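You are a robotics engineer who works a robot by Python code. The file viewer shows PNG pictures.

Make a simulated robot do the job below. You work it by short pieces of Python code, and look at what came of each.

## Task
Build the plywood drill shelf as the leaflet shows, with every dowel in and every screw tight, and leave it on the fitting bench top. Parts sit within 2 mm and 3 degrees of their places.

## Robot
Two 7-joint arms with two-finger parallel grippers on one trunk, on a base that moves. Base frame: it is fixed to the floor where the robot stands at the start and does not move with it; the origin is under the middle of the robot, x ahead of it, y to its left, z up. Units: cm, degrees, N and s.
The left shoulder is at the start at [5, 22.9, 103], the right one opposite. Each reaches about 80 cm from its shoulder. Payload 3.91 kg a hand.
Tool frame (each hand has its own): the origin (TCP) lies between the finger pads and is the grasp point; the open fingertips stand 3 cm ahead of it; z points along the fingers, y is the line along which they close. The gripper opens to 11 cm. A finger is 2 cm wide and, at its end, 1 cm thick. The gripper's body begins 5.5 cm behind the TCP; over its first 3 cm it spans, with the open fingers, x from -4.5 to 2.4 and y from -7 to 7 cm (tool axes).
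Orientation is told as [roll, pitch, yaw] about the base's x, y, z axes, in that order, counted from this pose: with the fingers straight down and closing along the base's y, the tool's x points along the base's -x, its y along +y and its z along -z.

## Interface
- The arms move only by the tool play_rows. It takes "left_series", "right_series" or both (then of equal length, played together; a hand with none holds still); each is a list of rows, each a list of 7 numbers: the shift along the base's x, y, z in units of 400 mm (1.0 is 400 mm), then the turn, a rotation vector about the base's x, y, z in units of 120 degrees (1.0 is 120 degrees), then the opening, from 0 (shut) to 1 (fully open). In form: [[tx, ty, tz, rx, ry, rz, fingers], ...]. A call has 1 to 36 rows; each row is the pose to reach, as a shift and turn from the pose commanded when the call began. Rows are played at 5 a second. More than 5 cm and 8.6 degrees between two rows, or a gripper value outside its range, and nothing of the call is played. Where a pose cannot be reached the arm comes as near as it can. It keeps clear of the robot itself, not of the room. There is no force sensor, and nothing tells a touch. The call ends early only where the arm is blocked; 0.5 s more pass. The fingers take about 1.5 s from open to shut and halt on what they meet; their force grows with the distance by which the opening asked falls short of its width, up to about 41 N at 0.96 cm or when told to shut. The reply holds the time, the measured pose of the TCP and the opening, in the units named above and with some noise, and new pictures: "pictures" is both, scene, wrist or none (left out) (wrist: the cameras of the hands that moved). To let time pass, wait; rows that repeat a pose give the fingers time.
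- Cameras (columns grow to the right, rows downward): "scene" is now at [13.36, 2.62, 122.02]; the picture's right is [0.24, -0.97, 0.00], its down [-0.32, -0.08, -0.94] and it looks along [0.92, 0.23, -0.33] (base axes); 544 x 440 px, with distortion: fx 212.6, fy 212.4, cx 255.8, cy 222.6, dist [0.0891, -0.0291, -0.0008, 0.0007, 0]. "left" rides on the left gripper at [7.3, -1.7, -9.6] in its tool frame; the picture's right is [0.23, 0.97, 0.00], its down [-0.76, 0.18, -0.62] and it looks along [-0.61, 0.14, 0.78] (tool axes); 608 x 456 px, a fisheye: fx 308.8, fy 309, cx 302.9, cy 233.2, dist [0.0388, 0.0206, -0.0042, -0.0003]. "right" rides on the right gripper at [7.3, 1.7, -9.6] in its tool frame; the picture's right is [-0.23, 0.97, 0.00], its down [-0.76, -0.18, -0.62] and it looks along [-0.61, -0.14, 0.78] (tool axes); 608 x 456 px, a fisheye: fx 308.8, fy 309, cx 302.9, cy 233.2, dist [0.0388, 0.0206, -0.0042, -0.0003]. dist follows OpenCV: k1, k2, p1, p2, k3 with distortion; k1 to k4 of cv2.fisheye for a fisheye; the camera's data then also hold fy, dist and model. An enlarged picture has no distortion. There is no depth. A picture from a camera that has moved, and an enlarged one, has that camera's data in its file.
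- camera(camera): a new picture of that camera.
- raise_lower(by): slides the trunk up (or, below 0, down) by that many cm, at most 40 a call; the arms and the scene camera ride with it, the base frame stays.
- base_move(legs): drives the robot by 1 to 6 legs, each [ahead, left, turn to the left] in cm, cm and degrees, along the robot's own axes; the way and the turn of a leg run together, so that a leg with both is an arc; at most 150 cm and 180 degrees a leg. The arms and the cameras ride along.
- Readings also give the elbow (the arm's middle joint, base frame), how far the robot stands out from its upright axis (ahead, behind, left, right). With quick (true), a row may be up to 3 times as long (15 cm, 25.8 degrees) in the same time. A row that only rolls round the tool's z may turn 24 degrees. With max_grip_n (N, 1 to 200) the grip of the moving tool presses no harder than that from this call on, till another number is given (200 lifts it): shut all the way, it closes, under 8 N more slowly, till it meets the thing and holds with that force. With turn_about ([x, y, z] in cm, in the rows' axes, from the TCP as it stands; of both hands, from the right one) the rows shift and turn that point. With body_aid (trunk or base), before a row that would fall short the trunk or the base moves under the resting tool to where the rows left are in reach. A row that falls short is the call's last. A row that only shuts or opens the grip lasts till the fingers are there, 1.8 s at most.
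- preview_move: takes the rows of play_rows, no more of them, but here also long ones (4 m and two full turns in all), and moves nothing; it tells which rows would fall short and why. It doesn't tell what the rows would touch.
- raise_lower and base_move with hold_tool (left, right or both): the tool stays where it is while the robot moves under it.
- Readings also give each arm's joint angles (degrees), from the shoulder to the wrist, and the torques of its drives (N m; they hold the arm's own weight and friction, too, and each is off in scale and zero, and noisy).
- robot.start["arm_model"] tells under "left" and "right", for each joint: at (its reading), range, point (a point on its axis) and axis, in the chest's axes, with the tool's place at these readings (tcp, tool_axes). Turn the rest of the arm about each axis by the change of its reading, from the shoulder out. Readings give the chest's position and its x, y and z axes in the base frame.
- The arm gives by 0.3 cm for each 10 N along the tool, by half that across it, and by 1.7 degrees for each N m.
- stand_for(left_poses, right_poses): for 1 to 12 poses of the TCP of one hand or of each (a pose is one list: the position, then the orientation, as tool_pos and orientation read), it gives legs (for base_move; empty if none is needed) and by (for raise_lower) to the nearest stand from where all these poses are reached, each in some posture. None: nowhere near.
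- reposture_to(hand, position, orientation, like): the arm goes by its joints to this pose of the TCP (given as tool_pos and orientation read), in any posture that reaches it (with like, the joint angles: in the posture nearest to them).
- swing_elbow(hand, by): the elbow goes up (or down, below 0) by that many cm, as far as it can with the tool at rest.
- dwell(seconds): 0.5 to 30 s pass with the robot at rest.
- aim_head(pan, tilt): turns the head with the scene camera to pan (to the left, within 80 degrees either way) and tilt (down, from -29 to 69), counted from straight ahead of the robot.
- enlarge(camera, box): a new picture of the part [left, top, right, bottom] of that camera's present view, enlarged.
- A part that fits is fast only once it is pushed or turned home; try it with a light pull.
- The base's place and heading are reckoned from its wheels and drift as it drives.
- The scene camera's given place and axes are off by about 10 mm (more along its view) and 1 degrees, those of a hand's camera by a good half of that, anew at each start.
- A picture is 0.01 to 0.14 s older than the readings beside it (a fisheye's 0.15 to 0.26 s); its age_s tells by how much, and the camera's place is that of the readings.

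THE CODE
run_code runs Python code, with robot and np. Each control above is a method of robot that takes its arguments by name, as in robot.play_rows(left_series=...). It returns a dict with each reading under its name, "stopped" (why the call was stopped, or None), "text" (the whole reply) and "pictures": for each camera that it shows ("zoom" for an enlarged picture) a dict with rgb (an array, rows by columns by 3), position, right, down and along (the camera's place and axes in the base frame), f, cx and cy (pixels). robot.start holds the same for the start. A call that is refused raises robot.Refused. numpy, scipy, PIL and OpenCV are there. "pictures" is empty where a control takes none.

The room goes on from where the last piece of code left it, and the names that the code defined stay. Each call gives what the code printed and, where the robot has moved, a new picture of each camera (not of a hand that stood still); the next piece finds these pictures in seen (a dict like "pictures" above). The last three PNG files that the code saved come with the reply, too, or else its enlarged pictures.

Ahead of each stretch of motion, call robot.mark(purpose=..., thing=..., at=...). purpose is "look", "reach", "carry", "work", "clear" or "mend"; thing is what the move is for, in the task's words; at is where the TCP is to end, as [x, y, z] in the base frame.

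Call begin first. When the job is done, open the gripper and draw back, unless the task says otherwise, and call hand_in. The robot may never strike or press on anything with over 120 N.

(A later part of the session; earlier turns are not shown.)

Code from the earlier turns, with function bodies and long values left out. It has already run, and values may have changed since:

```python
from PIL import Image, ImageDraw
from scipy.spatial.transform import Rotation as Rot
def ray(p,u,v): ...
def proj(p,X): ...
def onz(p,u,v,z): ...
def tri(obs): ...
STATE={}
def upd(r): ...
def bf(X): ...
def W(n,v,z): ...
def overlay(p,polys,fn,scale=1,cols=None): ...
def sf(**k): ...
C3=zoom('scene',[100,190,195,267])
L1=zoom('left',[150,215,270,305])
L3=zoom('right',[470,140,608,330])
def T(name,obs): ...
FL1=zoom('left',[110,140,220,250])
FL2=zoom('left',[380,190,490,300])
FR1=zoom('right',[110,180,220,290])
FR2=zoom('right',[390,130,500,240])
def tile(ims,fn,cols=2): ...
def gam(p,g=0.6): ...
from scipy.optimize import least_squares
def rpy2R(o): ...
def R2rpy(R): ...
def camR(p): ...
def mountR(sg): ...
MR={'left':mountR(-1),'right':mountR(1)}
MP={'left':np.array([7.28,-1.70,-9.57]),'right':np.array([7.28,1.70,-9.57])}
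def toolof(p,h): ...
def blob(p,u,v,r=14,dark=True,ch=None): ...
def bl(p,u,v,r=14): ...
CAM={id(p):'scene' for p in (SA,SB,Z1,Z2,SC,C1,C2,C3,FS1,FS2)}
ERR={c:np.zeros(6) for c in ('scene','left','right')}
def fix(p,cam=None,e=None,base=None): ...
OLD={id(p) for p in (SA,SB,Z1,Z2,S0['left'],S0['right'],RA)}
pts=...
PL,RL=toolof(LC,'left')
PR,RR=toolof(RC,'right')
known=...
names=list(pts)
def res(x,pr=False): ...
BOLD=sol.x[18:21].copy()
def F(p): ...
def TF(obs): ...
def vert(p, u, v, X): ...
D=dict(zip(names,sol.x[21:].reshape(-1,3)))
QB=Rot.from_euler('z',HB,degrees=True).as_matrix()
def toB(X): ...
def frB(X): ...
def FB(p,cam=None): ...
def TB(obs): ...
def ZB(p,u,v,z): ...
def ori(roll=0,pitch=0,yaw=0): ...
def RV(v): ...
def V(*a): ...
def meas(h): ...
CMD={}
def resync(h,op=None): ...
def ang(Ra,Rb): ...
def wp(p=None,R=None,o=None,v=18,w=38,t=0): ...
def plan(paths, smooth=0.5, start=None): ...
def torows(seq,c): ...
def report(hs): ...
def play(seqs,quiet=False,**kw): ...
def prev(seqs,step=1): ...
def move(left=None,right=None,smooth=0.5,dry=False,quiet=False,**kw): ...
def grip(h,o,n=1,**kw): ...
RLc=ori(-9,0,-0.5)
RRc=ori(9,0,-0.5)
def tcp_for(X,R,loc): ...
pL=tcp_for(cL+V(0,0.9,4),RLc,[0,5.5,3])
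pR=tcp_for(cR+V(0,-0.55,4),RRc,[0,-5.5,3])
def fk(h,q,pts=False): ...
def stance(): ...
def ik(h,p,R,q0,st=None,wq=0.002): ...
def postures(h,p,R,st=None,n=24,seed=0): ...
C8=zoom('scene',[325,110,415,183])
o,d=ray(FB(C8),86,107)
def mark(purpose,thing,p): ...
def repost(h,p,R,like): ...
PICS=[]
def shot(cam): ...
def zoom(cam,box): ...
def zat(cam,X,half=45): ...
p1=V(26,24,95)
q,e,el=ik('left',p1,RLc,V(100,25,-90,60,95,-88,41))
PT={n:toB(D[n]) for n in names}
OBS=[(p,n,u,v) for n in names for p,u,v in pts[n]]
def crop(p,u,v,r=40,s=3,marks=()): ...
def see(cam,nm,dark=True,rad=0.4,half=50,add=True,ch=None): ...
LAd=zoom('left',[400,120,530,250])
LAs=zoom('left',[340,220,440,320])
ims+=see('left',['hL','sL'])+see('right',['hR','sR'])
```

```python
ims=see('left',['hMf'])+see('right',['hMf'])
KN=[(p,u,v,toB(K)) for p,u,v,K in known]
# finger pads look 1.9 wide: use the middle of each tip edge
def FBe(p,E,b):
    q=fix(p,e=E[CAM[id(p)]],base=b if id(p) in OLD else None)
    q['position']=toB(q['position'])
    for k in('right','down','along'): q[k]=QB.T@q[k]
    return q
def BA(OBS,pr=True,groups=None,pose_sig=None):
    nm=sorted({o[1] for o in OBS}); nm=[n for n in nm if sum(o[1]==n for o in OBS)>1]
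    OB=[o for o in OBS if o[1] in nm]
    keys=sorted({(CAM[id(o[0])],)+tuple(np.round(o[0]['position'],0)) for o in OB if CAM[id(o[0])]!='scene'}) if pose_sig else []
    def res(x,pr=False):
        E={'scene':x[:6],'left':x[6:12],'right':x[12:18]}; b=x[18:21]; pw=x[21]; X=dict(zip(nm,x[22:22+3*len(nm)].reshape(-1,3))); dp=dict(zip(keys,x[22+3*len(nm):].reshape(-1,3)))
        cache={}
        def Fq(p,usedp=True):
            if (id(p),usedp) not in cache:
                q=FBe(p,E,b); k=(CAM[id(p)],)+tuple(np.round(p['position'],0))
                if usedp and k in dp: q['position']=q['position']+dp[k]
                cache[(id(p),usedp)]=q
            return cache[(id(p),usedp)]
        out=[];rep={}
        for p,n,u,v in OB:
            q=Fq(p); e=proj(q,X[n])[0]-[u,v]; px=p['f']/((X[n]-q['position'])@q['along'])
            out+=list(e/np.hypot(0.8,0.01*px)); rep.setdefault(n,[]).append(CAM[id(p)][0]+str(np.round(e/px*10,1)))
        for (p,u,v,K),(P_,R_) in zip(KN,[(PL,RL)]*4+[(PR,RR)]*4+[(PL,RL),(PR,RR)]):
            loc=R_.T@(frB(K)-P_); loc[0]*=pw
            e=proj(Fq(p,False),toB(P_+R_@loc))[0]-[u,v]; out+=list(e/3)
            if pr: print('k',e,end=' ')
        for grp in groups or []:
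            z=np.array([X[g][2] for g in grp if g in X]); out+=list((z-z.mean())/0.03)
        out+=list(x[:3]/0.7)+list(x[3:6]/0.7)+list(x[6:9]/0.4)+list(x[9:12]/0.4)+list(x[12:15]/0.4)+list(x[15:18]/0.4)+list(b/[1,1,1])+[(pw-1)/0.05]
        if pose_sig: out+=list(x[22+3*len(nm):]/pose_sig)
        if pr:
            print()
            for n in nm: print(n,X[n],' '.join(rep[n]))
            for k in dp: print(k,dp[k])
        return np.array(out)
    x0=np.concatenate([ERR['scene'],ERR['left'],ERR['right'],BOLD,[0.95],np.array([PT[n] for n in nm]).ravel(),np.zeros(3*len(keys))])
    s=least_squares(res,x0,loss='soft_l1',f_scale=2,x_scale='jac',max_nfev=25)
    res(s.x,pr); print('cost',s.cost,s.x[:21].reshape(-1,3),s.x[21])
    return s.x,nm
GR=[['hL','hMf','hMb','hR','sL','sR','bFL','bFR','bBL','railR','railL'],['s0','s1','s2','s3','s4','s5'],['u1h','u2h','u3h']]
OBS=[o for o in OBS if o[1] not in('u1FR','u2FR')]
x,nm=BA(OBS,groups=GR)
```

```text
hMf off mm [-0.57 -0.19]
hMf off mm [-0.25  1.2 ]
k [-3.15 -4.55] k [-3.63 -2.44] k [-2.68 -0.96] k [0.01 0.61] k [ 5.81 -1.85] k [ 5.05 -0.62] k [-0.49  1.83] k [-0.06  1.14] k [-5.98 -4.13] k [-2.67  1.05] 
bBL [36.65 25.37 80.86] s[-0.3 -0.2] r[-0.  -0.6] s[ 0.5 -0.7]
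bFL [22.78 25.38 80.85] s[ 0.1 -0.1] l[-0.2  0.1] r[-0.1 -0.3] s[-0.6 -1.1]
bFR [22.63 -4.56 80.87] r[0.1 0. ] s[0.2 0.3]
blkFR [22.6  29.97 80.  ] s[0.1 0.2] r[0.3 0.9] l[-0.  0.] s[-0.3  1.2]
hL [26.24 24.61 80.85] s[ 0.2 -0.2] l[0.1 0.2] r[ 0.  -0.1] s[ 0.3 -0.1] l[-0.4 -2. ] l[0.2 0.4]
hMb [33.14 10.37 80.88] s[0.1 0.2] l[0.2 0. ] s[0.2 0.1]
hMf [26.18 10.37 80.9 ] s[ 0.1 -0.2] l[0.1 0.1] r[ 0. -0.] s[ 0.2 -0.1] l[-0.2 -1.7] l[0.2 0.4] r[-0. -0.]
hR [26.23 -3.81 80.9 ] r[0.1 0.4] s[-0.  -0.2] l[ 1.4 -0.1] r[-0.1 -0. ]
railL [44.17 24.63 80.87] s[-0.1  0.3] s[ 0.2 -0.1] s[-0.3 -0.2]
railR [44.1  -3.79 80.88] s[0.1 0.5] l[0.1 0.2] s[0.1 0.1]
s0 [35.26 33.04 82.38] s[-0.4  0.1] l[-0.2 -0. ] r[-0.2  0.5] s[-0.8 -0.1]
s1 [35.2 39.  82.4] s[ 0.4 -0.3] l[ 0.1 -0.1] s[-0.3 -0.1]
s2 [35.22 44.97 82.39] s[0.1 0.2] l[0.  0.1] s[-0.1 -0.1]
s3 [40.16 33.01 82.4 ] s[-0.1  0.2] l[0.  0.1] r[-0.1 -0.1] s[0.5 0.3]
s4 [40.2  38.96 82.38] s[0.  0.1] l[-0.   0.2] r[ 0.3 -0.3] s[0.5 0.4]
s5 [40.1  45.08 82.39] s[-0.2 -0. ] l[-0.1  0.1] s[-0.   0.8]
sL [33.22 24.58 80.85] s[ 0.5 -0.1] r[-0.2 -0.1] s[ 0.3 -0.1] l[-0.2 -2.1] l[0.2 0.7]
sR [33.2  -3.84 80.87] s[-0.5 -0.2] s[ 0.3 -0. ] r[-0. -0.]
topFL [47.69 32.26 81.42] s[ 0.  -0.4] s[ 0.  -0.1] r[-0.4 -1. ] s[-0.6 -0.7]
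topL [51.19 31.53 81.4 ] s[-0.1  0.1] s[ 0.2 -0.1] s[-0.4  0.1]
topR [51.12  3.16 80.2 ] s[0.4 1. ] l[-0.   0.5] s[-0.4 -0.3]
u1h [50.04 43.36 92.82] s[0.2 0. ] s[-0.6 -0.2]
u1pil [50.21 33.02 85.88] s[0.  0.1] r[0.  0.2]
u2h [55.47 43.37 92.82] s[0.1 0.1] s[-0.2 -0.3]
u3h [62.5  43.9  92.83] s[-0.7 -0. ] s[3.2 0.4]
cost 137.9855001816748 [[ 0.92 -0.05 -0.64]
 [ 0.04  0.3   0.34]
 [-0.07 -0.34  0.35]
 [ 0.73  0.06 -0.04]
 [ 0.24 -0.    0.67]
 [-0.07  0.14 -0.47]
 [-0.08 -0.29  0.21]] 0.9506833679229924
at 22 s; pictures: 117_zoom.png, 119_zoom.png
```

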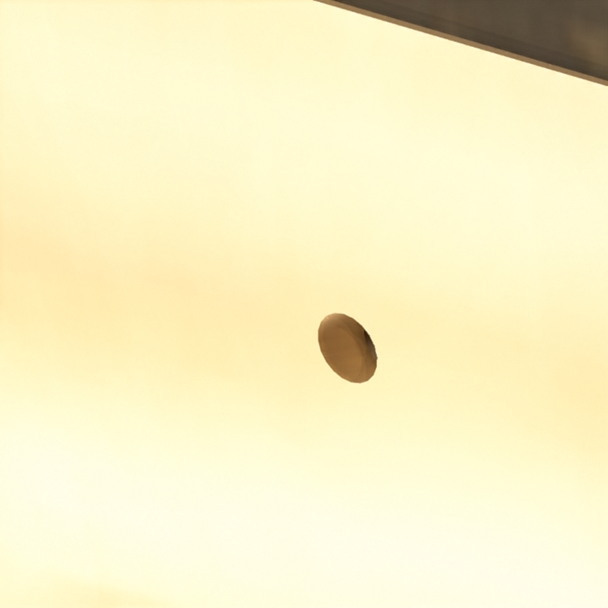

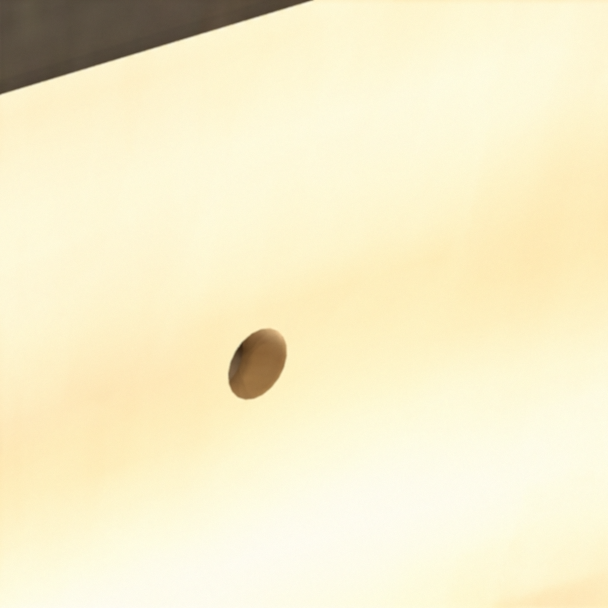

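```python
ERR['scene'],ERR['left'],ERR['right']=x[:6].copy(),x[6:12].copy(),x[12:18].copy(); BOLD=x[18:21].copy()
PT.update(dict(zip(nm,x[22:].reshape(-1,3))))
LOG=[]
def offs(h):
    P,R=meas(h); c=CMD[h]
    P2=toB(STATE[h+'_tool_pos']); R2=QB.T@rpy2R(STATE[h+'_orientation'])
    f=lambda R: Rot.from_matrix(R@c[1].T).as_rotvec(degrees=True)
    return P-c[0],f(R),P2-c[0],f(R2)
def report(hs):
    for h in hs:
        c=CMD[h]; a,b,a2,b2=offs(h); LOG.append((h,c[0].copy(),c[1].copy(),a,b,a2,b2,STATE[h+'_joint angles'],stance()))
        print(h,'cmd',c[0],R2rpy(c[1]).round(1),'| off',a,a2,b,b2,'| w',STATE[h+'_width'],'\n   q',STATE[h+'_joint angles'],'tq',STATE[h+'_joint torques'],'elbow',toB(STATE[h+'_elbow']).round(0))
report(['left','right'])
cL=V(29.72,25.38,79.68);cR=V(29.70,-4.60,79.68)
def two(dl,dr,d=V(0,0,0),**k):
    return wp(tcp_for(cL+V(0,dl,0)+d,RLc,[0,5.5,3]),RLc,**k),wp(tcp_for(cR+V(0,-dr,0)+d,RRc,[0,-5.5,3]),RRc,**k)
def both(ws,**k): return move(left=[w[0] for w in ws],right=[w[1] for w in ws],**k)
mark('reach','base board',two(-0.45,-0.45)[0]['p'])
both([two(0.6,0.5,v=6),two(0.6,0.5,t=0.2),two(-0.45,-0.45,v=2)],smooth=0.3)
a=zat('left',cL,60);b=zat('right',cR,60);tile([a,b],'o1.png')
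```

```text
left cmd [29.63 21.36 87.57] [-9.   0.  -0.5] | off [-0.07  0.02  0.02] [0.07 0.04 0.05] [-0.14  0.11 -0.  ] [-0.1  0.   0. ] | w 11.0 
   q [91.5, 18.9, -86.0, 58.6, 95.7, -88.6, 40.7] tq [19.24, -0.93, 4.27, 0.39, 0.1, 0.12, 0.07] elbow [  6.  43. 104.]
right cmd [29.49 -0.11 87.57] [ 9.   0.  -0.5] | off [-0.02 -0.03  0.01] [ 0.09 -0.09  0.16] [-0.17 -0.17 -0.3 ] [-0.2 -0.3 -0.3] | w 11.04 
   q [97.5, 18.7, -98.5, 57.5, -73.9, 83.3, -142.8] tq [19.01, 1.9, 6.37, -0.31, 0.22, -0.13, 0.09] elbow [  4. -19. 106.]
left cmd [29.68 19.97 83.5 ] [-9.   0.  -0.5] | off [ 0.09  0.34 -0.02] [ 0.05  0.42 -0.  ] [0.43 0.09 0.23] [0.3 0.1 0.2] | w 11.0 
   q [87.4, 17.1, -86.7, 57.5, 93.1, -85.3, 41.0] tq [19.81, -4.11, 5.23, 1.01, 0.87, 1.13, 0.05] elbow [  6.  42. 102.]
right cmd [29.74  0.81 83.5 ] [ 9.   0.  -0.5] | off [-0.11 -0.36  0.04] [ 0.02 -0.57  0.07] [-0.68 -0.01 -0.37] [-0.7  -0.09 -0.4 ] | w 11.04 
   q [93.6, 17.5, -99.4, 56.6, -75.9, 79.8, -142.8] tq [19.03, -0.81, 7.56, 0.76, 1.06, -1.04, 0.09] elbow [  5. -19. 105.]
at 24 s; pictures: scene, right, left, o1.png
```

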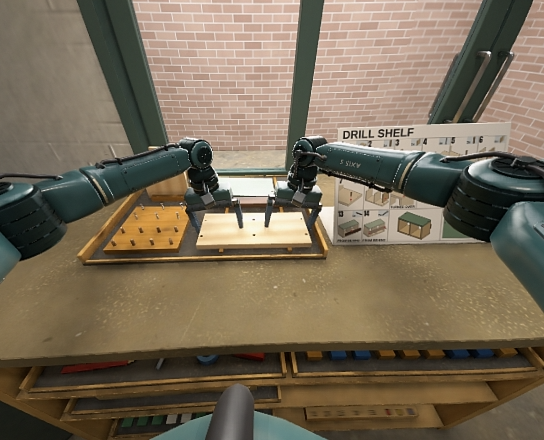

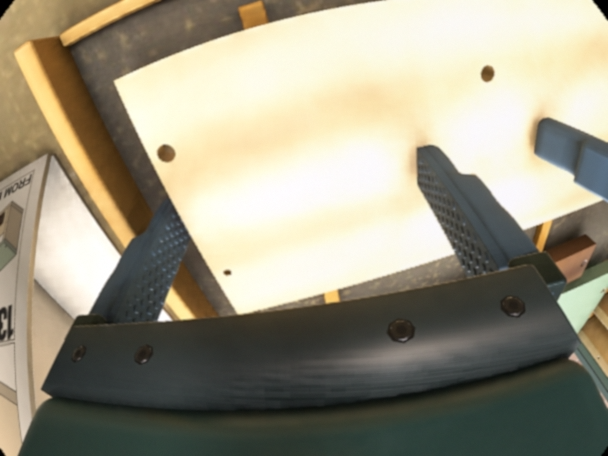

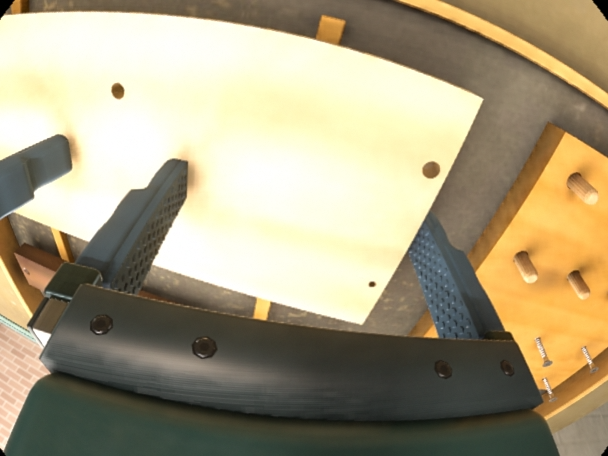

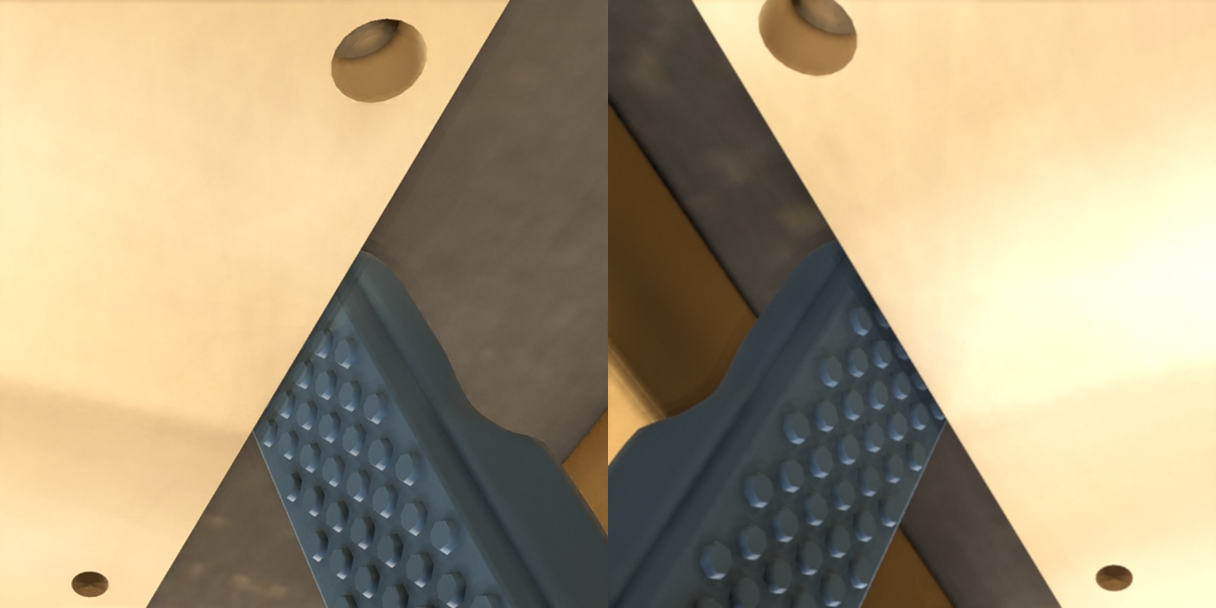

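```python
mark('carry','base board',two(-0.85,-0.85,V(-20.2,-7.4,-1.8))[0]['p'])
both([two(-0.85,-0.85,v=3),two(-0.85,-0.85,V(0,0.2,2.5),v=5)],smooth=0.3)
```

```text
left cmd [29.68 19.77 86.  ] [-9.   0.  -0.5] | off [ 0.08  0.72 -0.25] [ 0.15  0.68 -0.18] [1.2  0.18 0.3 ] [1.2  0.09 0.4 ] | w 11.01 
   q [90.6, 16.8, -87.8, 57.1, 95.1, -87.2, 41.4] tq [20.84, -8.18, 6.68, 2.63, 2.17, 2.59, 0.07] elbow [  6.  41. 103.]
right cmd [29.74  1.41 86.  ] [ 9.   0.  -0.5] | off [ 0.02 -0.74 -0.17] [-0.13 -0.94 -0.12] [-1.18  0.16 -0.18] [-1.1   0.01 -0.2 ] | w 11.05 
   q [96.5, 16.7, -100.3, 55.8, -73.9, 81.8, -143.0] tq [20.4, -4.89, 10.16, 2.36, 2.75, -1.99, 0.13] elbow [  5. -18. 106.]
at 26 s; pictures: scene, right, left
```

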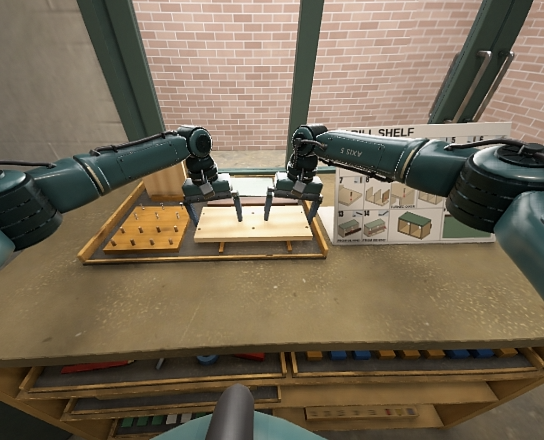

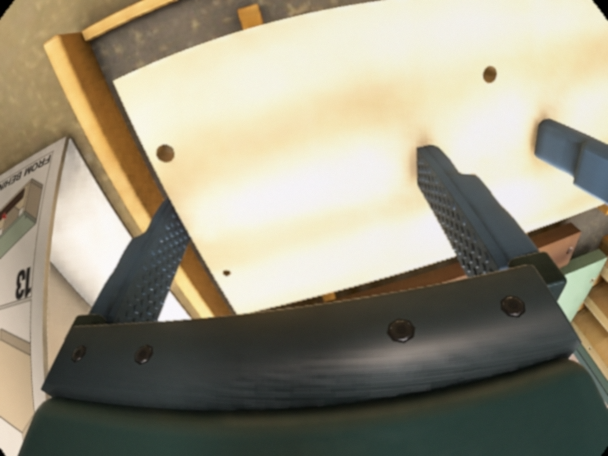

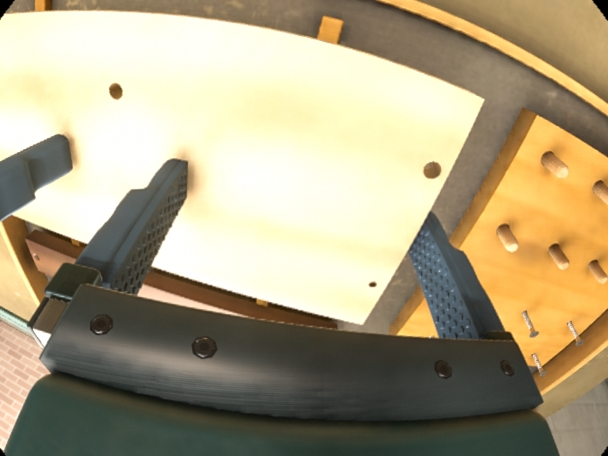

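```python
s=-0.85
both([two(s,s,V(-12,0,3.6),v=13),two(s,s,V(-20.2,-6.2,2.2),v=12),two(s,s,V(-20.2,-7.4,-0.6),v=6),two(s,s,V(-20.2,-7.4,-1.8),v=2.5)],smooth=0.6)
a=zat('left',cL+V(-24,-7.4,-1.8),70);b=zat('right',cR+V(-24,-7.4,-1.8),70);c=zat('scene',V(9,3,78),80);tile([a,b,c],'o1.png')
```

```text
left cmd [ 9.48 12.17 81.7 ] [-9.   0.  -0.5] | off [0.01 0.64 0.07] [0.07 0.68 0.14] [1.62 0.04 0.44] [ 1.6  -0.01  0.5 ] | w 11.01 
   q [87.6, 23.7, -91.7, 107.5, 87.7, -80.8, 85.0] tq [11.45, -6.83, 6.41, 1.42, 0.34, 4.79, -0.01] elbow [  5.  45. 102.]
right cmd [ 9.54 -6.19 81.7 ] [ 9.   0.  -0.5] | off [ 0.18 -0.69  0.14] [ 0.13 -0.89  0.16] [-1.56 -0.02 -0.02] [-1.6  -0.19 -0.  ] | w 11.05 
   q [100.6, 52.6, -107.1, 117.6, -84.8, 72.7, -117.8] tq [10.66, -3.77, 8.59, 3.04, 1.98, -3.61, 0.26] elbow [ -6. -35. 106.]
at 29 s; pictures: scene, right, left, o1.png
```

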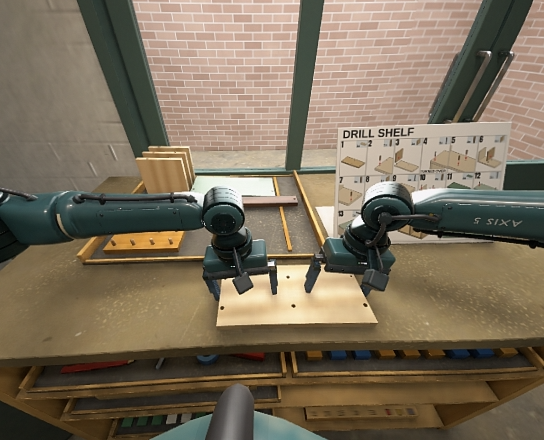

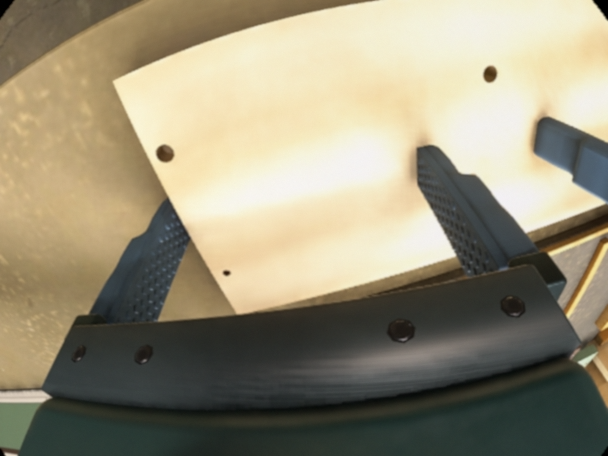

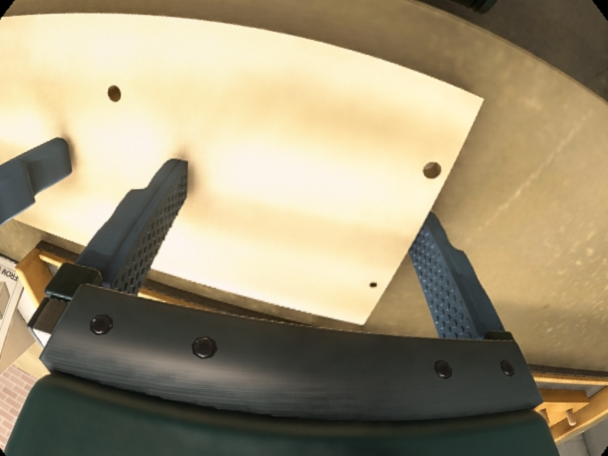

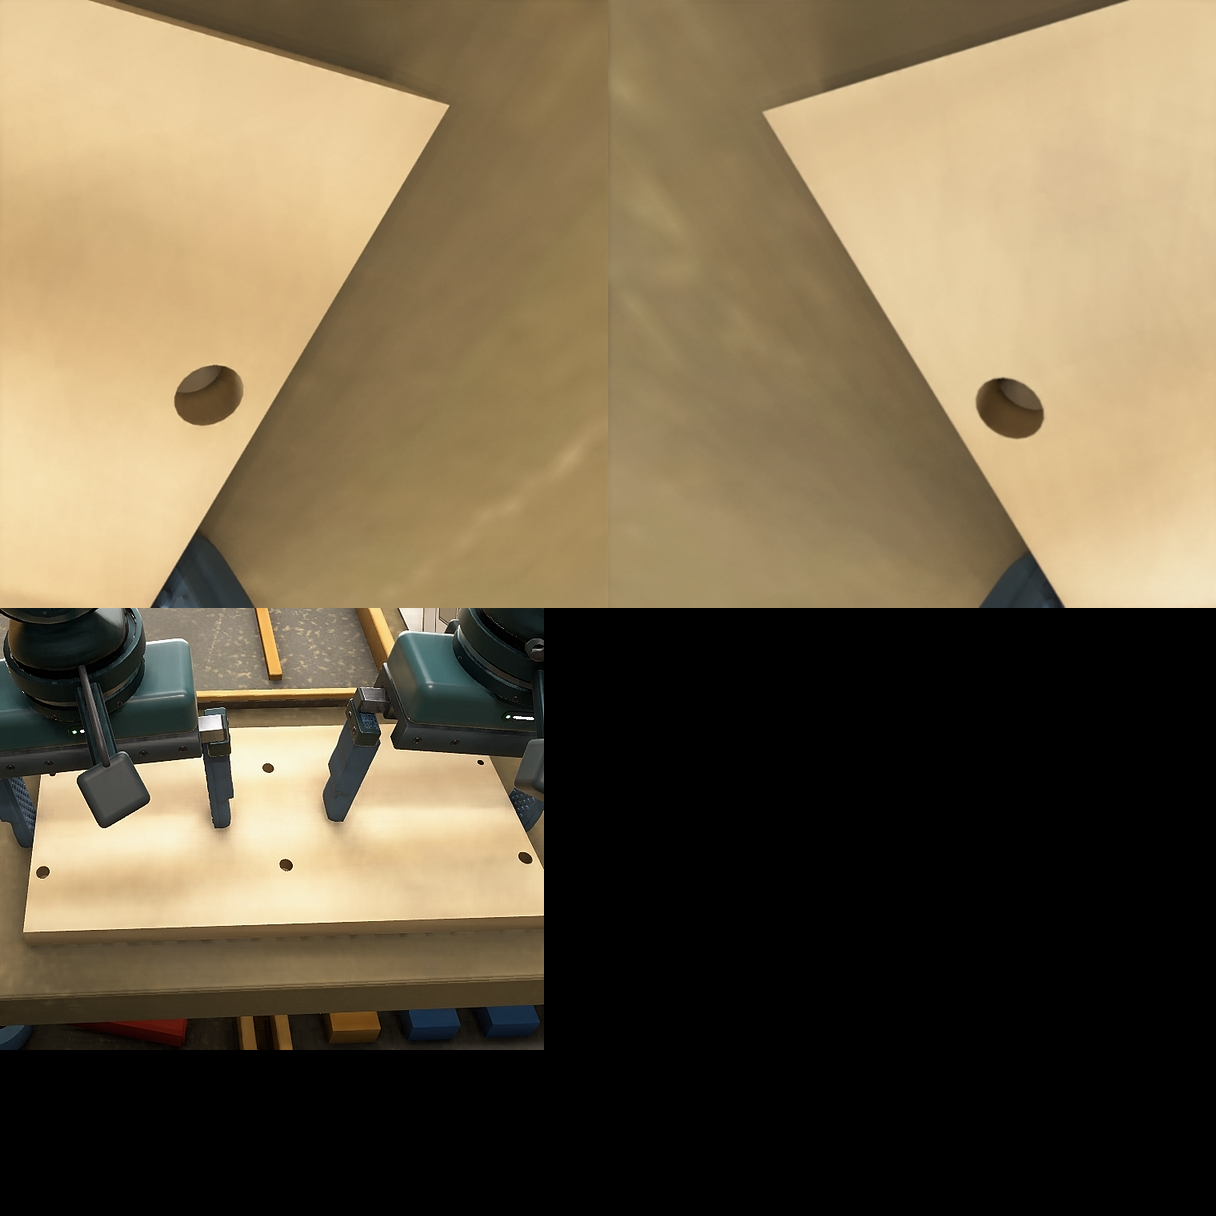

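```python
def toolest(h,wt=0.6):
    c=CMD[h]; a,b,a2,b2=offs(h); d=(a+a2)/2; w=1.0 if np.linalg.norm(d)>0.25 else wt
    return c[0]+w*d, RV(0.65*b+0.35*b2)@c[1]
def retag(p,cam,pose=None):
    CAM[id(p)]=cam; PICS.append(p)
    if cam!='scene':
        P,R=pose or toolest(cam); p['tool']=(P,R); Rc=QB@R@MR[cam]
        p['given']=np.array(p['position']); p['position']=frB(P+R@MP[cam]); p['right'],p['down'],p['along']=Rc[:,0],Rc[:,1],Rc[:,2]
    return p
def shot(cam): return retag(robot.camera(camera=cam)['pictures'][cam],cam)
def zoom(cam,box): return retag(robot.enlarge(camera=cam,box=[int(round(b)) for b in box])['pictures']['zoom'],cam)
d0=V(-20.2,-7.4,-1.8)
a,b=two(0.7,0.7,d0,v=4); a2,b2=two(1.2,1.2,d0+V(0,0,3),v=10)
mark('clear','base board',a2['p'])
DW=[V(24.3,32.14,81.95),V(24.3,36.9,81.95),V(24.3,41.62,81.95),V(24.35,46.35,81.95),V(29.42,32.18,81.95),V(29.43,36.92,81.95),V(29.44,41.65,81.95),V(29.46,46.37,81.95)]
move(left=[a,a2],right=[b,b2],smooth=0.3,quiet=True)
mark('reach','dowel',DW[0]+V(0,0,1.8))
move(left=[wp(V(14,20,91),ori(-4,0,0),6),wp(DW[0]+V(0,0,5),ori(0,0,0),2.6,v=14)],right=[wp(V(6,-12,92),ori(4,0,0),8),wp(V(2,-18,97),ori(0,0,0),6)])
A1=zat('left',DW[0]+V(0,0,0.8),55)
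```

```text
left cmd [24.3  32.14 86.95] [0. 0. 0.] | off [-0.19  0.19  0.03] [-0.15  0.1   0.03] [ 0.13 -0.11 -0.23] [ 0.1 -0.1 -0.3] | w 2.62 
   q [93.4, 38.2, -90.1, 82.1, 92.3, -92.3, 44.9] tq [16.2, -0.46, 5.38, 0.72, 0.06, 0.08, 0.07] elbow [  1.  52. 105.]
right cmd [  2. -18.  97.] [0. 0. 0.] | off [ 0.01 -0.02 -0.04] [-0.01 -0.03  0.12] [ 0.09 -0.08 -0.06] [ 0.2 -0.1 -0.1] | w 6.02 
   q [121.3, 74.0, -96.8, 126.5, -68.9, 103.2, -126.8] tq [8.51, -2.17, 6.07, -1.27, 0.1, -0.06, 0.1] elbow [-17. -40. 108.]
at 34 s; pictures: scene, right, left, 150_zoom.png
```

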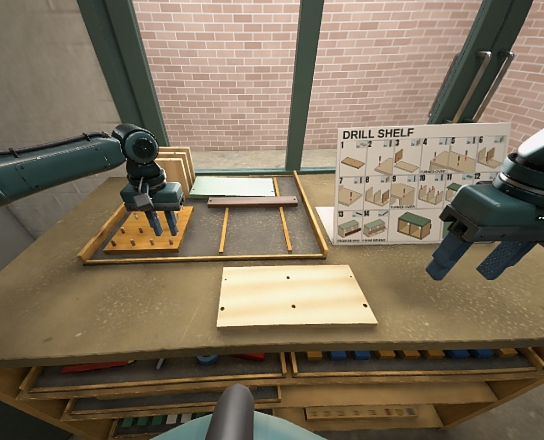

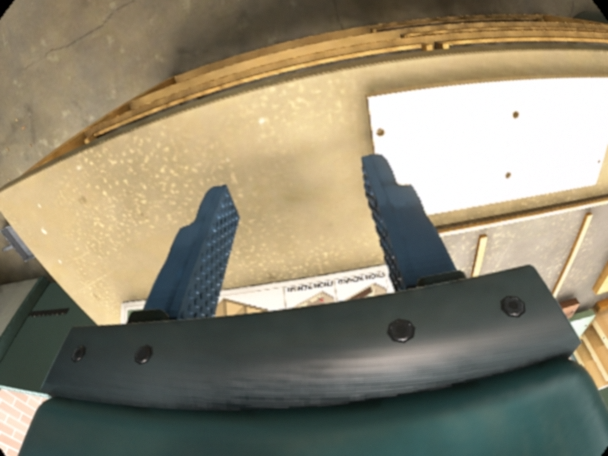

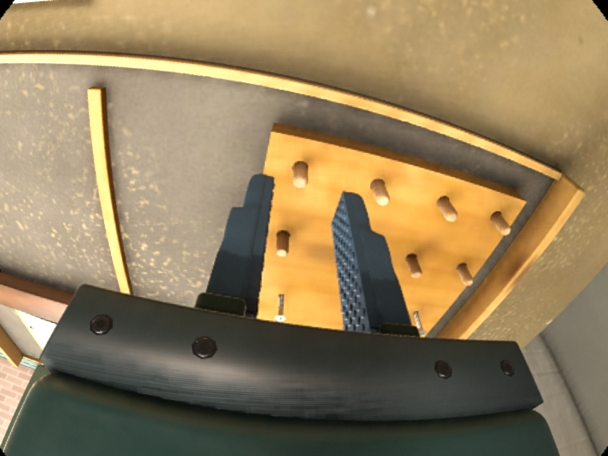

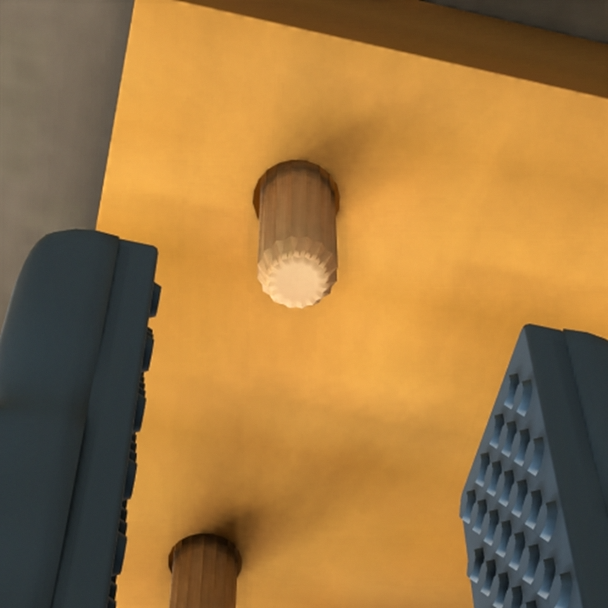

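```python
A2=zoom('left',[350,160,460,270]);A3=zoom('left',[230,220,340,330])
print(ZB(A1,297,279,81.95),ZB(A1,296,198,80.0))
tile([gam(A2,0.8),gam(A3,0.8)],'o1.png')
tile([gam(LAd,1),gam(LAs,1)],'o2.png')
```

```text
[24.37 32.1  81.95] [24.47 32.1  80.  ]
at 34 s; pictures: o1.png, o2.png
```

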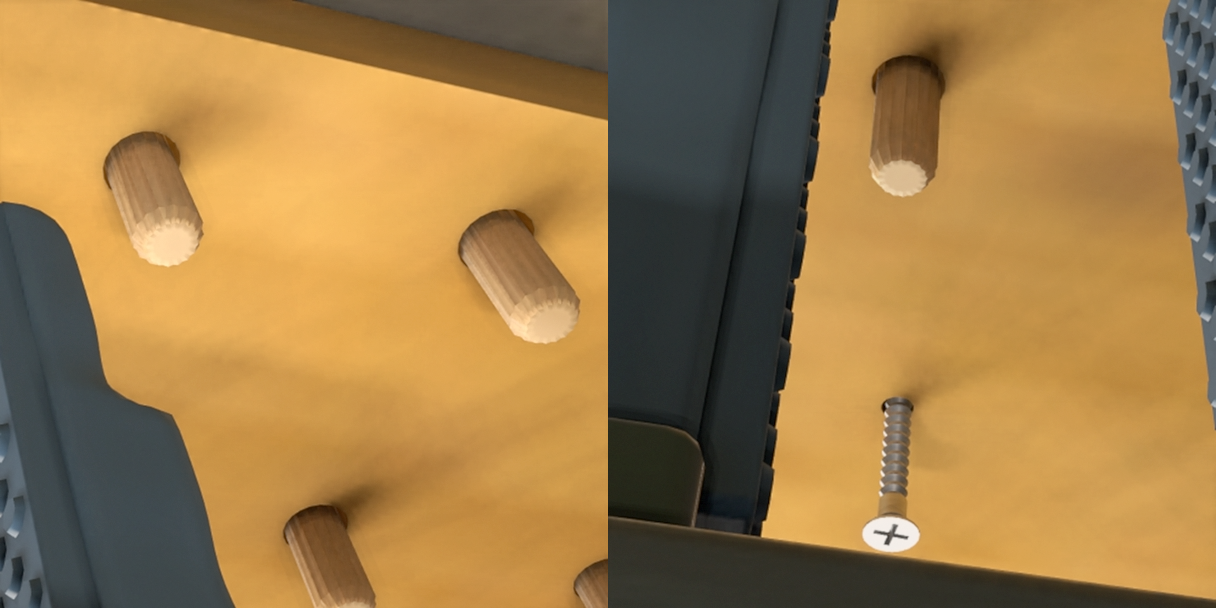

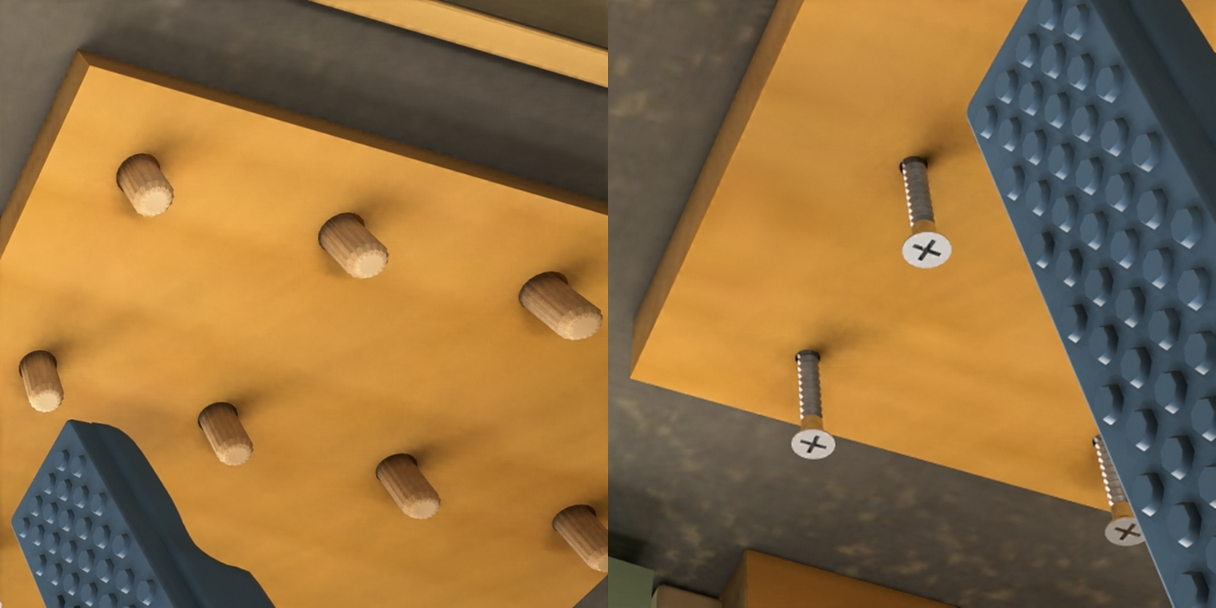

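```python
for i in range(8): PT['d%d'%i]=DW[i].copy()
OBS+=[(A1,'d0',297,279),(A2,'d1',168,243),(A2,'d2',548,322),(A3,'d4',294,178),(A3,'s0',283,534),
(LAd,'d0',153,201),(LAd,'d1',369,263),(LAd,'d2',583,325),(LAd,'d4',46,400),(LAd,'d5',237,453),(LAd,'d6',424,507),(LAs,'s0',319,250),(LAs,'s3',205,444),(LAs,'s1',518,531),
(L1,'d5',203,95),(L1,'d6',387,126),(L1,'d7',564,156),(FL1,'d0',235,227),(FL1,'d5',444,426),(L3,'d4',541,188),(L3,'d0',596,105),
(C3,'d0',391,278),(C3,'d4',420,208),(C3,'d5',322,210),(C3,'d6',224,212),(C3,'d7',125,214),(C3,'d1',286,280),(C3,'d2',181,282),(C3,'d3',75,285)]
FK=[(FL1,447,168,(1,-1),11),(FL1,449,334,(-1,-1),11),(FL2,195,125,(1,1),11),(FL2,113,264,(-1,1),11),
(FR1,405,118,(1,-1),11.04),(FR1,488,263,(-1,-1),11.04),(FR2,137,158,(1,1),11.04),(FR2,133,331,(-1,1),11.04),
(A1,157,246,(1,-1),2.62),(A1,526,323,(1,1),2.62),(A1,460,511,(-1,1),2.62)]
def pk(p): return (CAM[id(p)],)+tuple(np.round(p['position'],0))
def BA(OBS,pr=True,groups=None,ps=0.06,rs=0.07):
    nm=sorted({o[1] for o in OBS}); nm=[n for n in nm if sum(o[1]==n for o in OBS)>1]
    OB=[o for o in OBS if o[1] in nm]
    keys=sorted({pk(o[0]) for o in OB if CAM[id(o[0])]!='scene'})
    # rays in each camera's own axes
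    dat=[]
    for p,n,u,v in OB:
        o,d=ray(p,u,v); Rc=camR(p); dat.append((['scene','left','right'].index(CAM[id(p)]),nm.index(n),keys.index(pk(p)) if CAM[id(p)]!='scene' else -1,id(p) in OLD,o,Rc,Rc.T@d,p['f']))
    ci,ni,ki,old,O,RC_,DC,FF=[np.array(z) for z in zip(*dat)]
    fd=[(CAM[id(p)],camR(p).T@ray(p,u,v)[1],s,w,p['f']) for p,u,v,s,w in FK]
    N=len(nm)
    def res(x,pr=False):
        E=x[:18].reshape(3,6); b=x[18:21]; X=x[23:23+3*N].reshape(-1,3); dp=np.vstack([x[23+3*N:].reshape(-1,6),np.zeros(6)])
        P=O+np.einsum('nij,nj->ni',RC_,E[ci,:3])+dp[ki,:3]; R=RC_@Rot.from_rotvec(np.radians(E[ci,3:]+dp[ki,3:])).as_matrix()
        Q=RV([0,0,b[2]]); P[old]=P[old]@Q.T+[b[0],b[1],0]; R[old]=Q@R[old]
        c=np.einsum('nji,nj->ni',R,frB(X[ni])-P); L=np.linalg.norm(c,axis=1,keepdims=True)
        e=(c/L-DC)*L; sig=np.hypot(0.008,1.0*L/FF[:,None]*DC[:,2:]**1.5)
        out=list((e/sig).ravel())
        for h,d,s,w,f in fd:
            ee=E[1 if h=='left' else 2]; loc=V(s[0]*x[21],s[1]*(w/2+x[22]),3)
            c=(MR[h]@RV(ee[3:])).T@(loc-MP[h]-MR[h]@ee[:3]); k=c-d*np.linalg.norm(c); out+=list(k/0.015)
            if pr: print('k',(k*10).round(2),end=' ')
        for grp in groups or []:
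            z=np.array([X[nm.index(g)][2] for g in grp if g in nm]); out+=list((z-z.mean())/0.02)
        out+=list(x[:3]/0.7)+list(x[3:6]/0.7)+list(x[6:18]/0.4)+list(b)+[(x[21]-1)/0.05,x[22]/0.06]
        out+=list((dp[:-1]/[ps,ps,ps,rs,rs,rs]).ravel())
        if pr:
            print()
            for j,n in enumerate(nm): print(n,X[j],(np.linalg.norm(e[ni==j],axis=1)*10).round(1))
            for k,d in zip(keys,dp): print(k,d)
        return np.array(out)
    x0=np.concatenate([ERR['scene'],ERR['left'],ERR['right'],BOLD,[0.95,0.04],np.array([PT[n] for n in nm]).ravel(),np.zeros(6*len(keys))])
    s=least_squares(res,x0,loss='soft_l1',f_scale=2,x_scale='jac',max_nfev=60)
    res(s.x,pr); print('cost',s.cost,s.x[:21].reshape(-1,3),s.x[21:23])
    print('sd',np.sqrt(np.diag(np.linalg.inv(s.jac.T@s.jac)))[:18])
    return s.x,nm
def accept(x,nm):
    global BOLD
    ERR['scene'],ERR['left'],ERR['right']=x[:6].copy(),x[6:12].copy(),x[12:18].copy(); BOLD=x[18:21].copy()
    PT.update(dict(zip(nm,x[23:23+3*len(nm)].reshape(-1,3).copy())))
GR=[GR[0],GR[1],GR[2],['d%d'%i for i in range(8)]]
x,nm=BA(OBS,groups=GR)
```

```text
k [-0.04 -0.15 -0.05] k [-0.12  0.05 -0.04] k [-0.13  0.07  0.06] k [ 0.06  0.18 -0.02] k [-0.   -0.02 -0.  ] k [0.06 0.17 0.02] k [-0.07 -0.09  0.  ] k [ 0.02 -0.04 -0.01] k [0.19 0.11 0.04] k [-0.04  0.04  0.01] k [ 0.08 -1.03 -0.03] 
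bBL [36.33 25.37 81.7 ] [0.4 0.4 0.5]
bFL [22.41 25.38 81.69] [0.4 0.2 0.6 1.2]
bFR [22.2  -4.47 81.7 ] [0.  0.3]
blkFR [22.21 29.95 80.88] [0.3 0.7 0.  1.1]
d0 [23.86 32.01 82.77] [0.1 0.3 0.1 0.3 0.2]
d1 [23.89 36.66 82.78] [0.  0.1 0.1]
d2 [23.92 41.34 82.78] [0.  0.1 0.2]
d4 [28.85 31.99 82.79] [0.1 0.2 0.7 0.3]
d5 [28.85 36.7  82.77] [0.3 0.  0.2 0.5]
d6 [28.88 41.36 82.77] [0.2 0.2 0.4]
d7 [28.93 46.04 82.77] [0.  0.1]
hL [25.85 24.63 81.7 ] [0.3 0.4 0.5 0.  0.  0. ]
hMb [32.78 10.39 81.7 ] [0.1 0.2 0.3]
hMf [25.8  10.43 81.7 ] [0.3 0.1 0.2 0.1 0.1 0.1 0.1]
hR [25.79 -3.74 81.7 ] [0.1 0.3 0.2 0. ]
railL [43.92 24.61 81.7 ] [0.3 0.3 0.3]
railR [43.77 -3.8  81.7 ] [0.4 0.2 0.2]
s0 [34.84 33.   83.28] [0.6 0.3 0.4 1.2 0.1 0.2]
s1 [39.53 38.86 83.28] [31.4 33.  25.7  2. ]
s2 [34.89 44.9  83.28] [0.1 0.1 0.3]
s3 [39.8  32.97 83.29] [0.3 0.3 0.1 0.6 0.1]
s4 [39.88 38.9  83.28] [0.1 0.  0.3 0.7]
s5 [39.81 45.02 83.28] [0.3 0.1 1.1]
sL [32.82 24.61 81.7 ] [0.1 0.5 0.4 0.1 0.1]
sR [32.73 -3.8  81.7 ] [0.5 0.4 0. ]
topFL [47.36 32.19 82.32] [0.4 0.1 0.5 0.8]
topL [50.67 31.39 82.41] [0.  0.3 0.6]
topR [50.84  3.11 81.05] [0.9 0.3 0.4]
u1h [49.09 42.98 93.94] [0.3 0.8]
u1pil [49.8  32.92 86.79] [0.4 0.4]
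u2h [54.56 43.   93.94] [0.2 0.5]
u3h [61.65 43.56 93.94] [0.7 2.5]
('left', np.float64(58.0), np.float64(60.0), np.float64(112.0)) [ 0.   -0.04 -0.   -0.04 -0.   -0.01]
('left', np.float64(72.0), np.float64(46.0), np.float64(97.0)) [-0.03  0.04  0.02  0.    0.05 -0.03]
('left', np.float64(75.0), np.float64(40.0), np.float64(105.0)) [-0.01 -0.07 -0.14  0.13 -0.01 -0.06]
('left', np.float64(79.0), np.float64(38.0), np.float64(97.0)) [ 0.08  0.08  0.06 -0.06  0.    0.05]
('right', np.float64(62.0), np.float64(-1.0), np.float64(116.0)) [-0.01 -0.01 -0.01  0.01 -0.    0.01]
('right', np.float64(83.0), np.float64(17.0), np.float64(97.0)) [-0.01  0.    0.02 -0.   -0.01  0.04]
cost 591.8580209821948 [[ 0.67 -0.16 -1.4 ]
 [ 0.31  0.51  0.48]
 [-0.16 -0.37 -0.6 ]
 [ 0.29  0.26 -0.  ]
 [ 0.3   0.11 -0.2 ]
 [-0.12  0.06 -0.33]
 [ 0.09 -0.11  0.21]] [1.02 0.36]
sd [0.15 0.1  0.1  0.09 0.14 0.06 0.03 0.03 0.05 0.13 0.09 0.06 0.03 0.04 0.04 0.14 0.1  0.06]
at 34 s; pictures: none, as the robot has not moved
```

```python
print(A1['age_s'],A1['f'],A1['cx'],A1['cy'])
r=upd(robot.dwell(seconds=0.5)); report(['left'])
A4=zat('left',DW[0]+V(0,0,0.8),55)
print(A4['age_s'],A4['f'],A4['cx'],A4['cy'])
A5=zat('scene',V(24.3,32.1,84),45)
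tile([A4,A5],'o1.png')
```

```text
0.222 1639.6 308.9 548.9
left cmd [24.3  32.14 86.95] [0. 0. 0.] | off [-0.2   0.19  0.02] [-0.16  0.09  0.03] [ 0.11 -0.1  -0.22] [-0.  -0.1 -0.2] | w 2.62 
   q [93.3, 38.3, -90.1, 82.1, 92.3, -92.3, 44.9] tq [16.42, -0.31, 4.85, 0.64, 0.0, 0.0, 0.07] elbow [  1.  52. 105.]
0.234 1639.6 308.9 543.3
at 34 s; pictures: scene, o1.png
```

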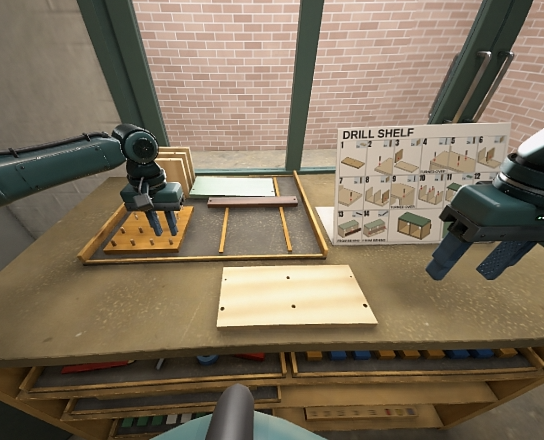

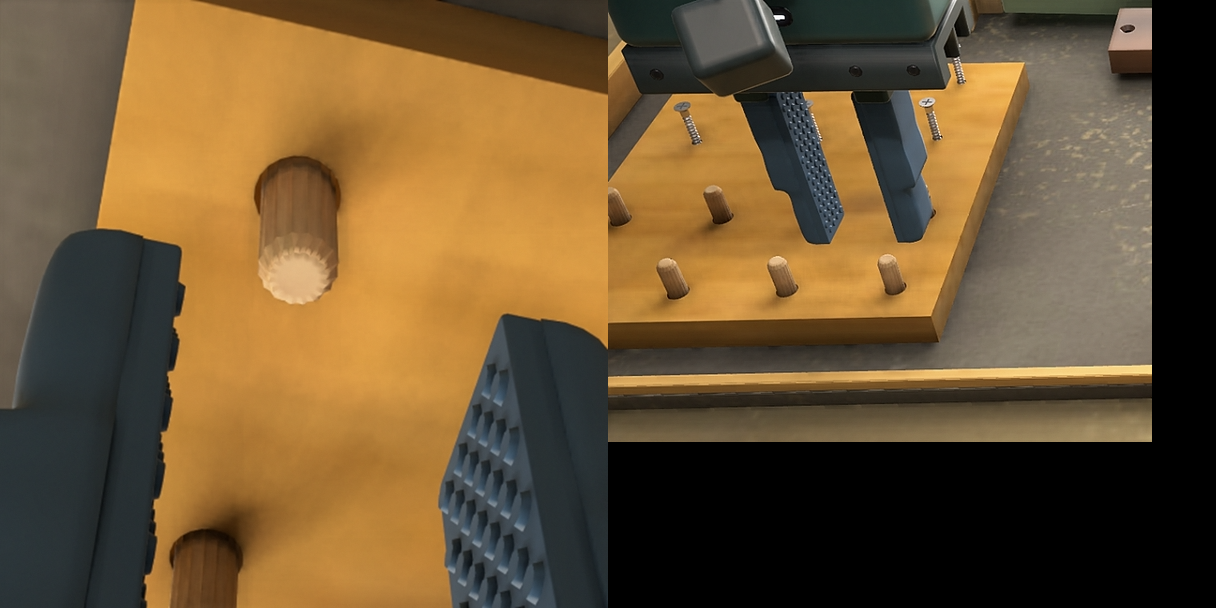

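```python
OBS=[o for o in OBS if not(o[0] is A1) and not(o[0] is LAs and o[1]=='s1')]+[(A4,'d0',298,275),(LAs,'s4',518,531),(A5,'d0',889-608,258),(A5,'d1',779-608,261),(A5,'d2',667-608,263),(A5,'s0',926-608,102),(A5,'s2',682-608,106)]
FK=FK[:8]+[(A4,181,247,(1,-1),2.62),(A4,503,313,(1,1),2.62),(A4,441,489,(-1,1),2.62)]
x,nm=BA(OBS,groups=GR)
_plan=plan
def plan(paths,smooth=0.5,start=None):
    out=_plan(paths,smooth,start)
    for h,s in out.items():
        last=(start or CMD)[h][2]; goals=[w['o'] for w in paths[h] if w['o'] is not None]
        for r_ in s:
            o=r_[2]; g=[a for a in goals if abs(a-o)<0.4 and a!=last]
            if g and abs(o-last)>0.02: last=g[-1] if abs(g[-1]-last)>0.3 or g[-1]==goals[-1] else last
            elif abs(o-last)>0.45 and not(goals and abs(o-goals[-1])<0.4): last=o
            r_[2]=last
        if goals: s[-1][2]=goals[-1]
    return out
def settle(): upd(robot.dwell(seconds=0.5))
```

```text
k [-0.01 -0.09 -0.02] k [-0.06 -0.03 -0.03] k [-0.17  0.03  0.07] k [ 0.08  0.03 -0.03] k [0.03 0.03 0.02] k [0.03 0.12 0.01] k [-0.06 -0.05  0.01] k [ 0.02 -0.12 -0.03] k [ 0.1  -0.02  0.  ] k [ 0.03  0.02 -0.  ] k [-0.    0.06  0.  ] 
bBL [36.72 25.41 81.06] [0.5 0.4 0.7]
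bFL [22.78 25.43 81.06] [0.3 0.2 0.6 1.1]
bFR [22.55 -4.52 81.06] [0.  0.1]
blkFR [22.57 30.01 80.25] [0.3 0.7 0.  1.1]
d0 [24.24 32.07 82.14] [0.3 0.  0.4 0.1 0.1 0.8]
d1 [24.28 36.73 82.14] [0.  0.1 0.2 0.6]
d2 [24.3  41.43 82.14] [0.  0.1 0.1 0.2]
d4 [29.24 32.05 82.16] [0.1 0.2 0.8 0.3]
d5 [29.24 36.77 82.14] [0.2 0.  0.2 0.4]
d6 [29.27 41.44 82.14] [0.1 0.2 0.2]
d7 [29.3  46.13 82.14] [0.  0.1]
hL [26.22 24.66 81.07] [0.4 0.3 0.4 0.3 0.  0. ]
hMb [33.16 10.4  81.07] [0.1 0.2 0.2]
hMf [26.16 10.43 81.07] [0.1 0.1 0.2 0.1 0.1 0.1 0.1]
hR [26.14 -3.78 81.07] [0.1 0.2 0.2 0.1]
railL [44.28 24.65 81.06] [0.3 0.3 0.3]
railR [44.16 -3.83 81.06] [0.3 0.2 0.1]
s0 [35.23 33.05 82.66] [0.5 0.2 0.5 0.9 0.1 0.1 0.6]
s1 [35.22 39.   82.67] [0.6 0.2 0.1]
s2 [35.24 44.98 82.67] [0.1 0.1 0.  0.2]
s3 [40.2  33.02 82.67] [0.1 0.1 0.2 0.6 0.1]
s4 [40.24 38.97 82.67] [0.2 0.1 0.5 0.5 0.1]
s5 [40.16 45.1  82.67] [0.4 0.  0.8]
sL [33.21 24.64 81.06] [0.2 0.4 0.1 0.1 0.1]
sR [33.1  -3.84 81.07] [0.4 0.3 0. ]
topFL [47.79 32.27 81.64] [0.5 0.1 0.7 0.8]
topL [51.1  31.46 81.73] [0.1 0.3 0.5]
topR [51.24  3.09 80.39] [0.8 0.2 0.5]
u1h [49.6  43.12 93.28] [0.2 0.6]
u1pil [50.24 33.   86.14] [0.3 0.3]
u2h [55.05 43.12 93.28] [0.1 0.3]
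u3h [62.1  43.66 93.28] [0.8 2.7]
('left', np.float64(58.0), np.float64(60.0), np.float64(112.0)) [ 0.   -0.02 -0.01 -0.01 -0.01 -0.03]
('left', np.float64(72.0), np.float64(46.0), np.float64(97.0)) [-0.03  0.01  0.02  0.01  0.04 -0.04]
('left', np.float64(75.0), np.float64(40.0), np.float64(105.0)) [-0.04 -0.05 -0.12  0.08 -0.   -0.03]
('left', np.float64(79.0), np.float64(38.0), np.float64(97.0)) [ 0.08  0.1   0.06 -0.06  0.    0.06]
('right', np.float64(62.0), np.float64(-1.0), np.float64(116.0)) [-0.   -0.   -0.    0.01  0.01  0.01]
('right', np.float64(83.0), np.float64(17.0), np.float64(97.0)) [ 0.01 -0.02  0.02 -0.01 -0.03  0.05]
cost 48.126479401483074 [[ 0.69 -0.06 -0.89]
 [ 0.16  0.49  0.47]
 [-0.14 -0.43  0.09]
 [ 0.31  0.22  0.03]
 [ 0.27  0.03  0.48]
 [-0.06  0.11 -0.31]
 [-0.14 -0.25  0.21]] [0.96 0.09]
sd [0.15 0.1  0.1  0.09 0.13 0.06 0.02 0.03 0.04 0.12 0.09 0.06 0.03 0.04 0.04 0.14 0.1  0.06]
at 34 s; pictures: none, as the robot has not moved
```

```python
accept(x,nm)
PT['d3']=V(24.32,46.11,82.14)
Rd=ori(0,0,0)
g=PT['d0']+V(0.05,-0.04,1.8)
mark('reach','dowel',g)
move(left=[wp(g,Rd,v=5)],smooth=0.3)
B1=zat('left',PT['d0']+V(0,0,-1),50)
grip('left',0,max_grip_n=40)
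settle()
B2=zat('left',PT['d0']+V(0,0,-1),50)
tile([B1,B2],'o1.png')
```

```text
left cmd [24.29 32.03 83.94] [0. 0. 0.] | off [ 0.    0.02 -0.1 ] [ 0.02 -0.05  0.01] [ 0.02  0.03 -0.19] [ 0.1 -0.  -0.2] | w 2.62 
   q [90.2, 37.9, -90.8, 81.8, 90.2, -89.3, 45.0] tq [16.6, -1.04, 5.23, 0.46, -0.04, 0.06, 0.07] elbow [  2.  52. 103.]
left cmd [24.29 32.03 83.94] [0. 0. 0.] | off [ 0.01  0.02 -0.09] [ 0.02 -0.05  0.02] [ 0.02  0.02 -0.2 ] [ 0.1 -0.1 -0.2] | w 0.63 
   q [90.2, 37.9, -90.8, 81.8, 90.2, -89.3, 45.0] tq [16.53, -0.57, 5.2, 0.53, 0.04, 0.0, 0.07] elbow [  2.  52. 103.]
at 37 s; pictures: scene, left, o1.png
```

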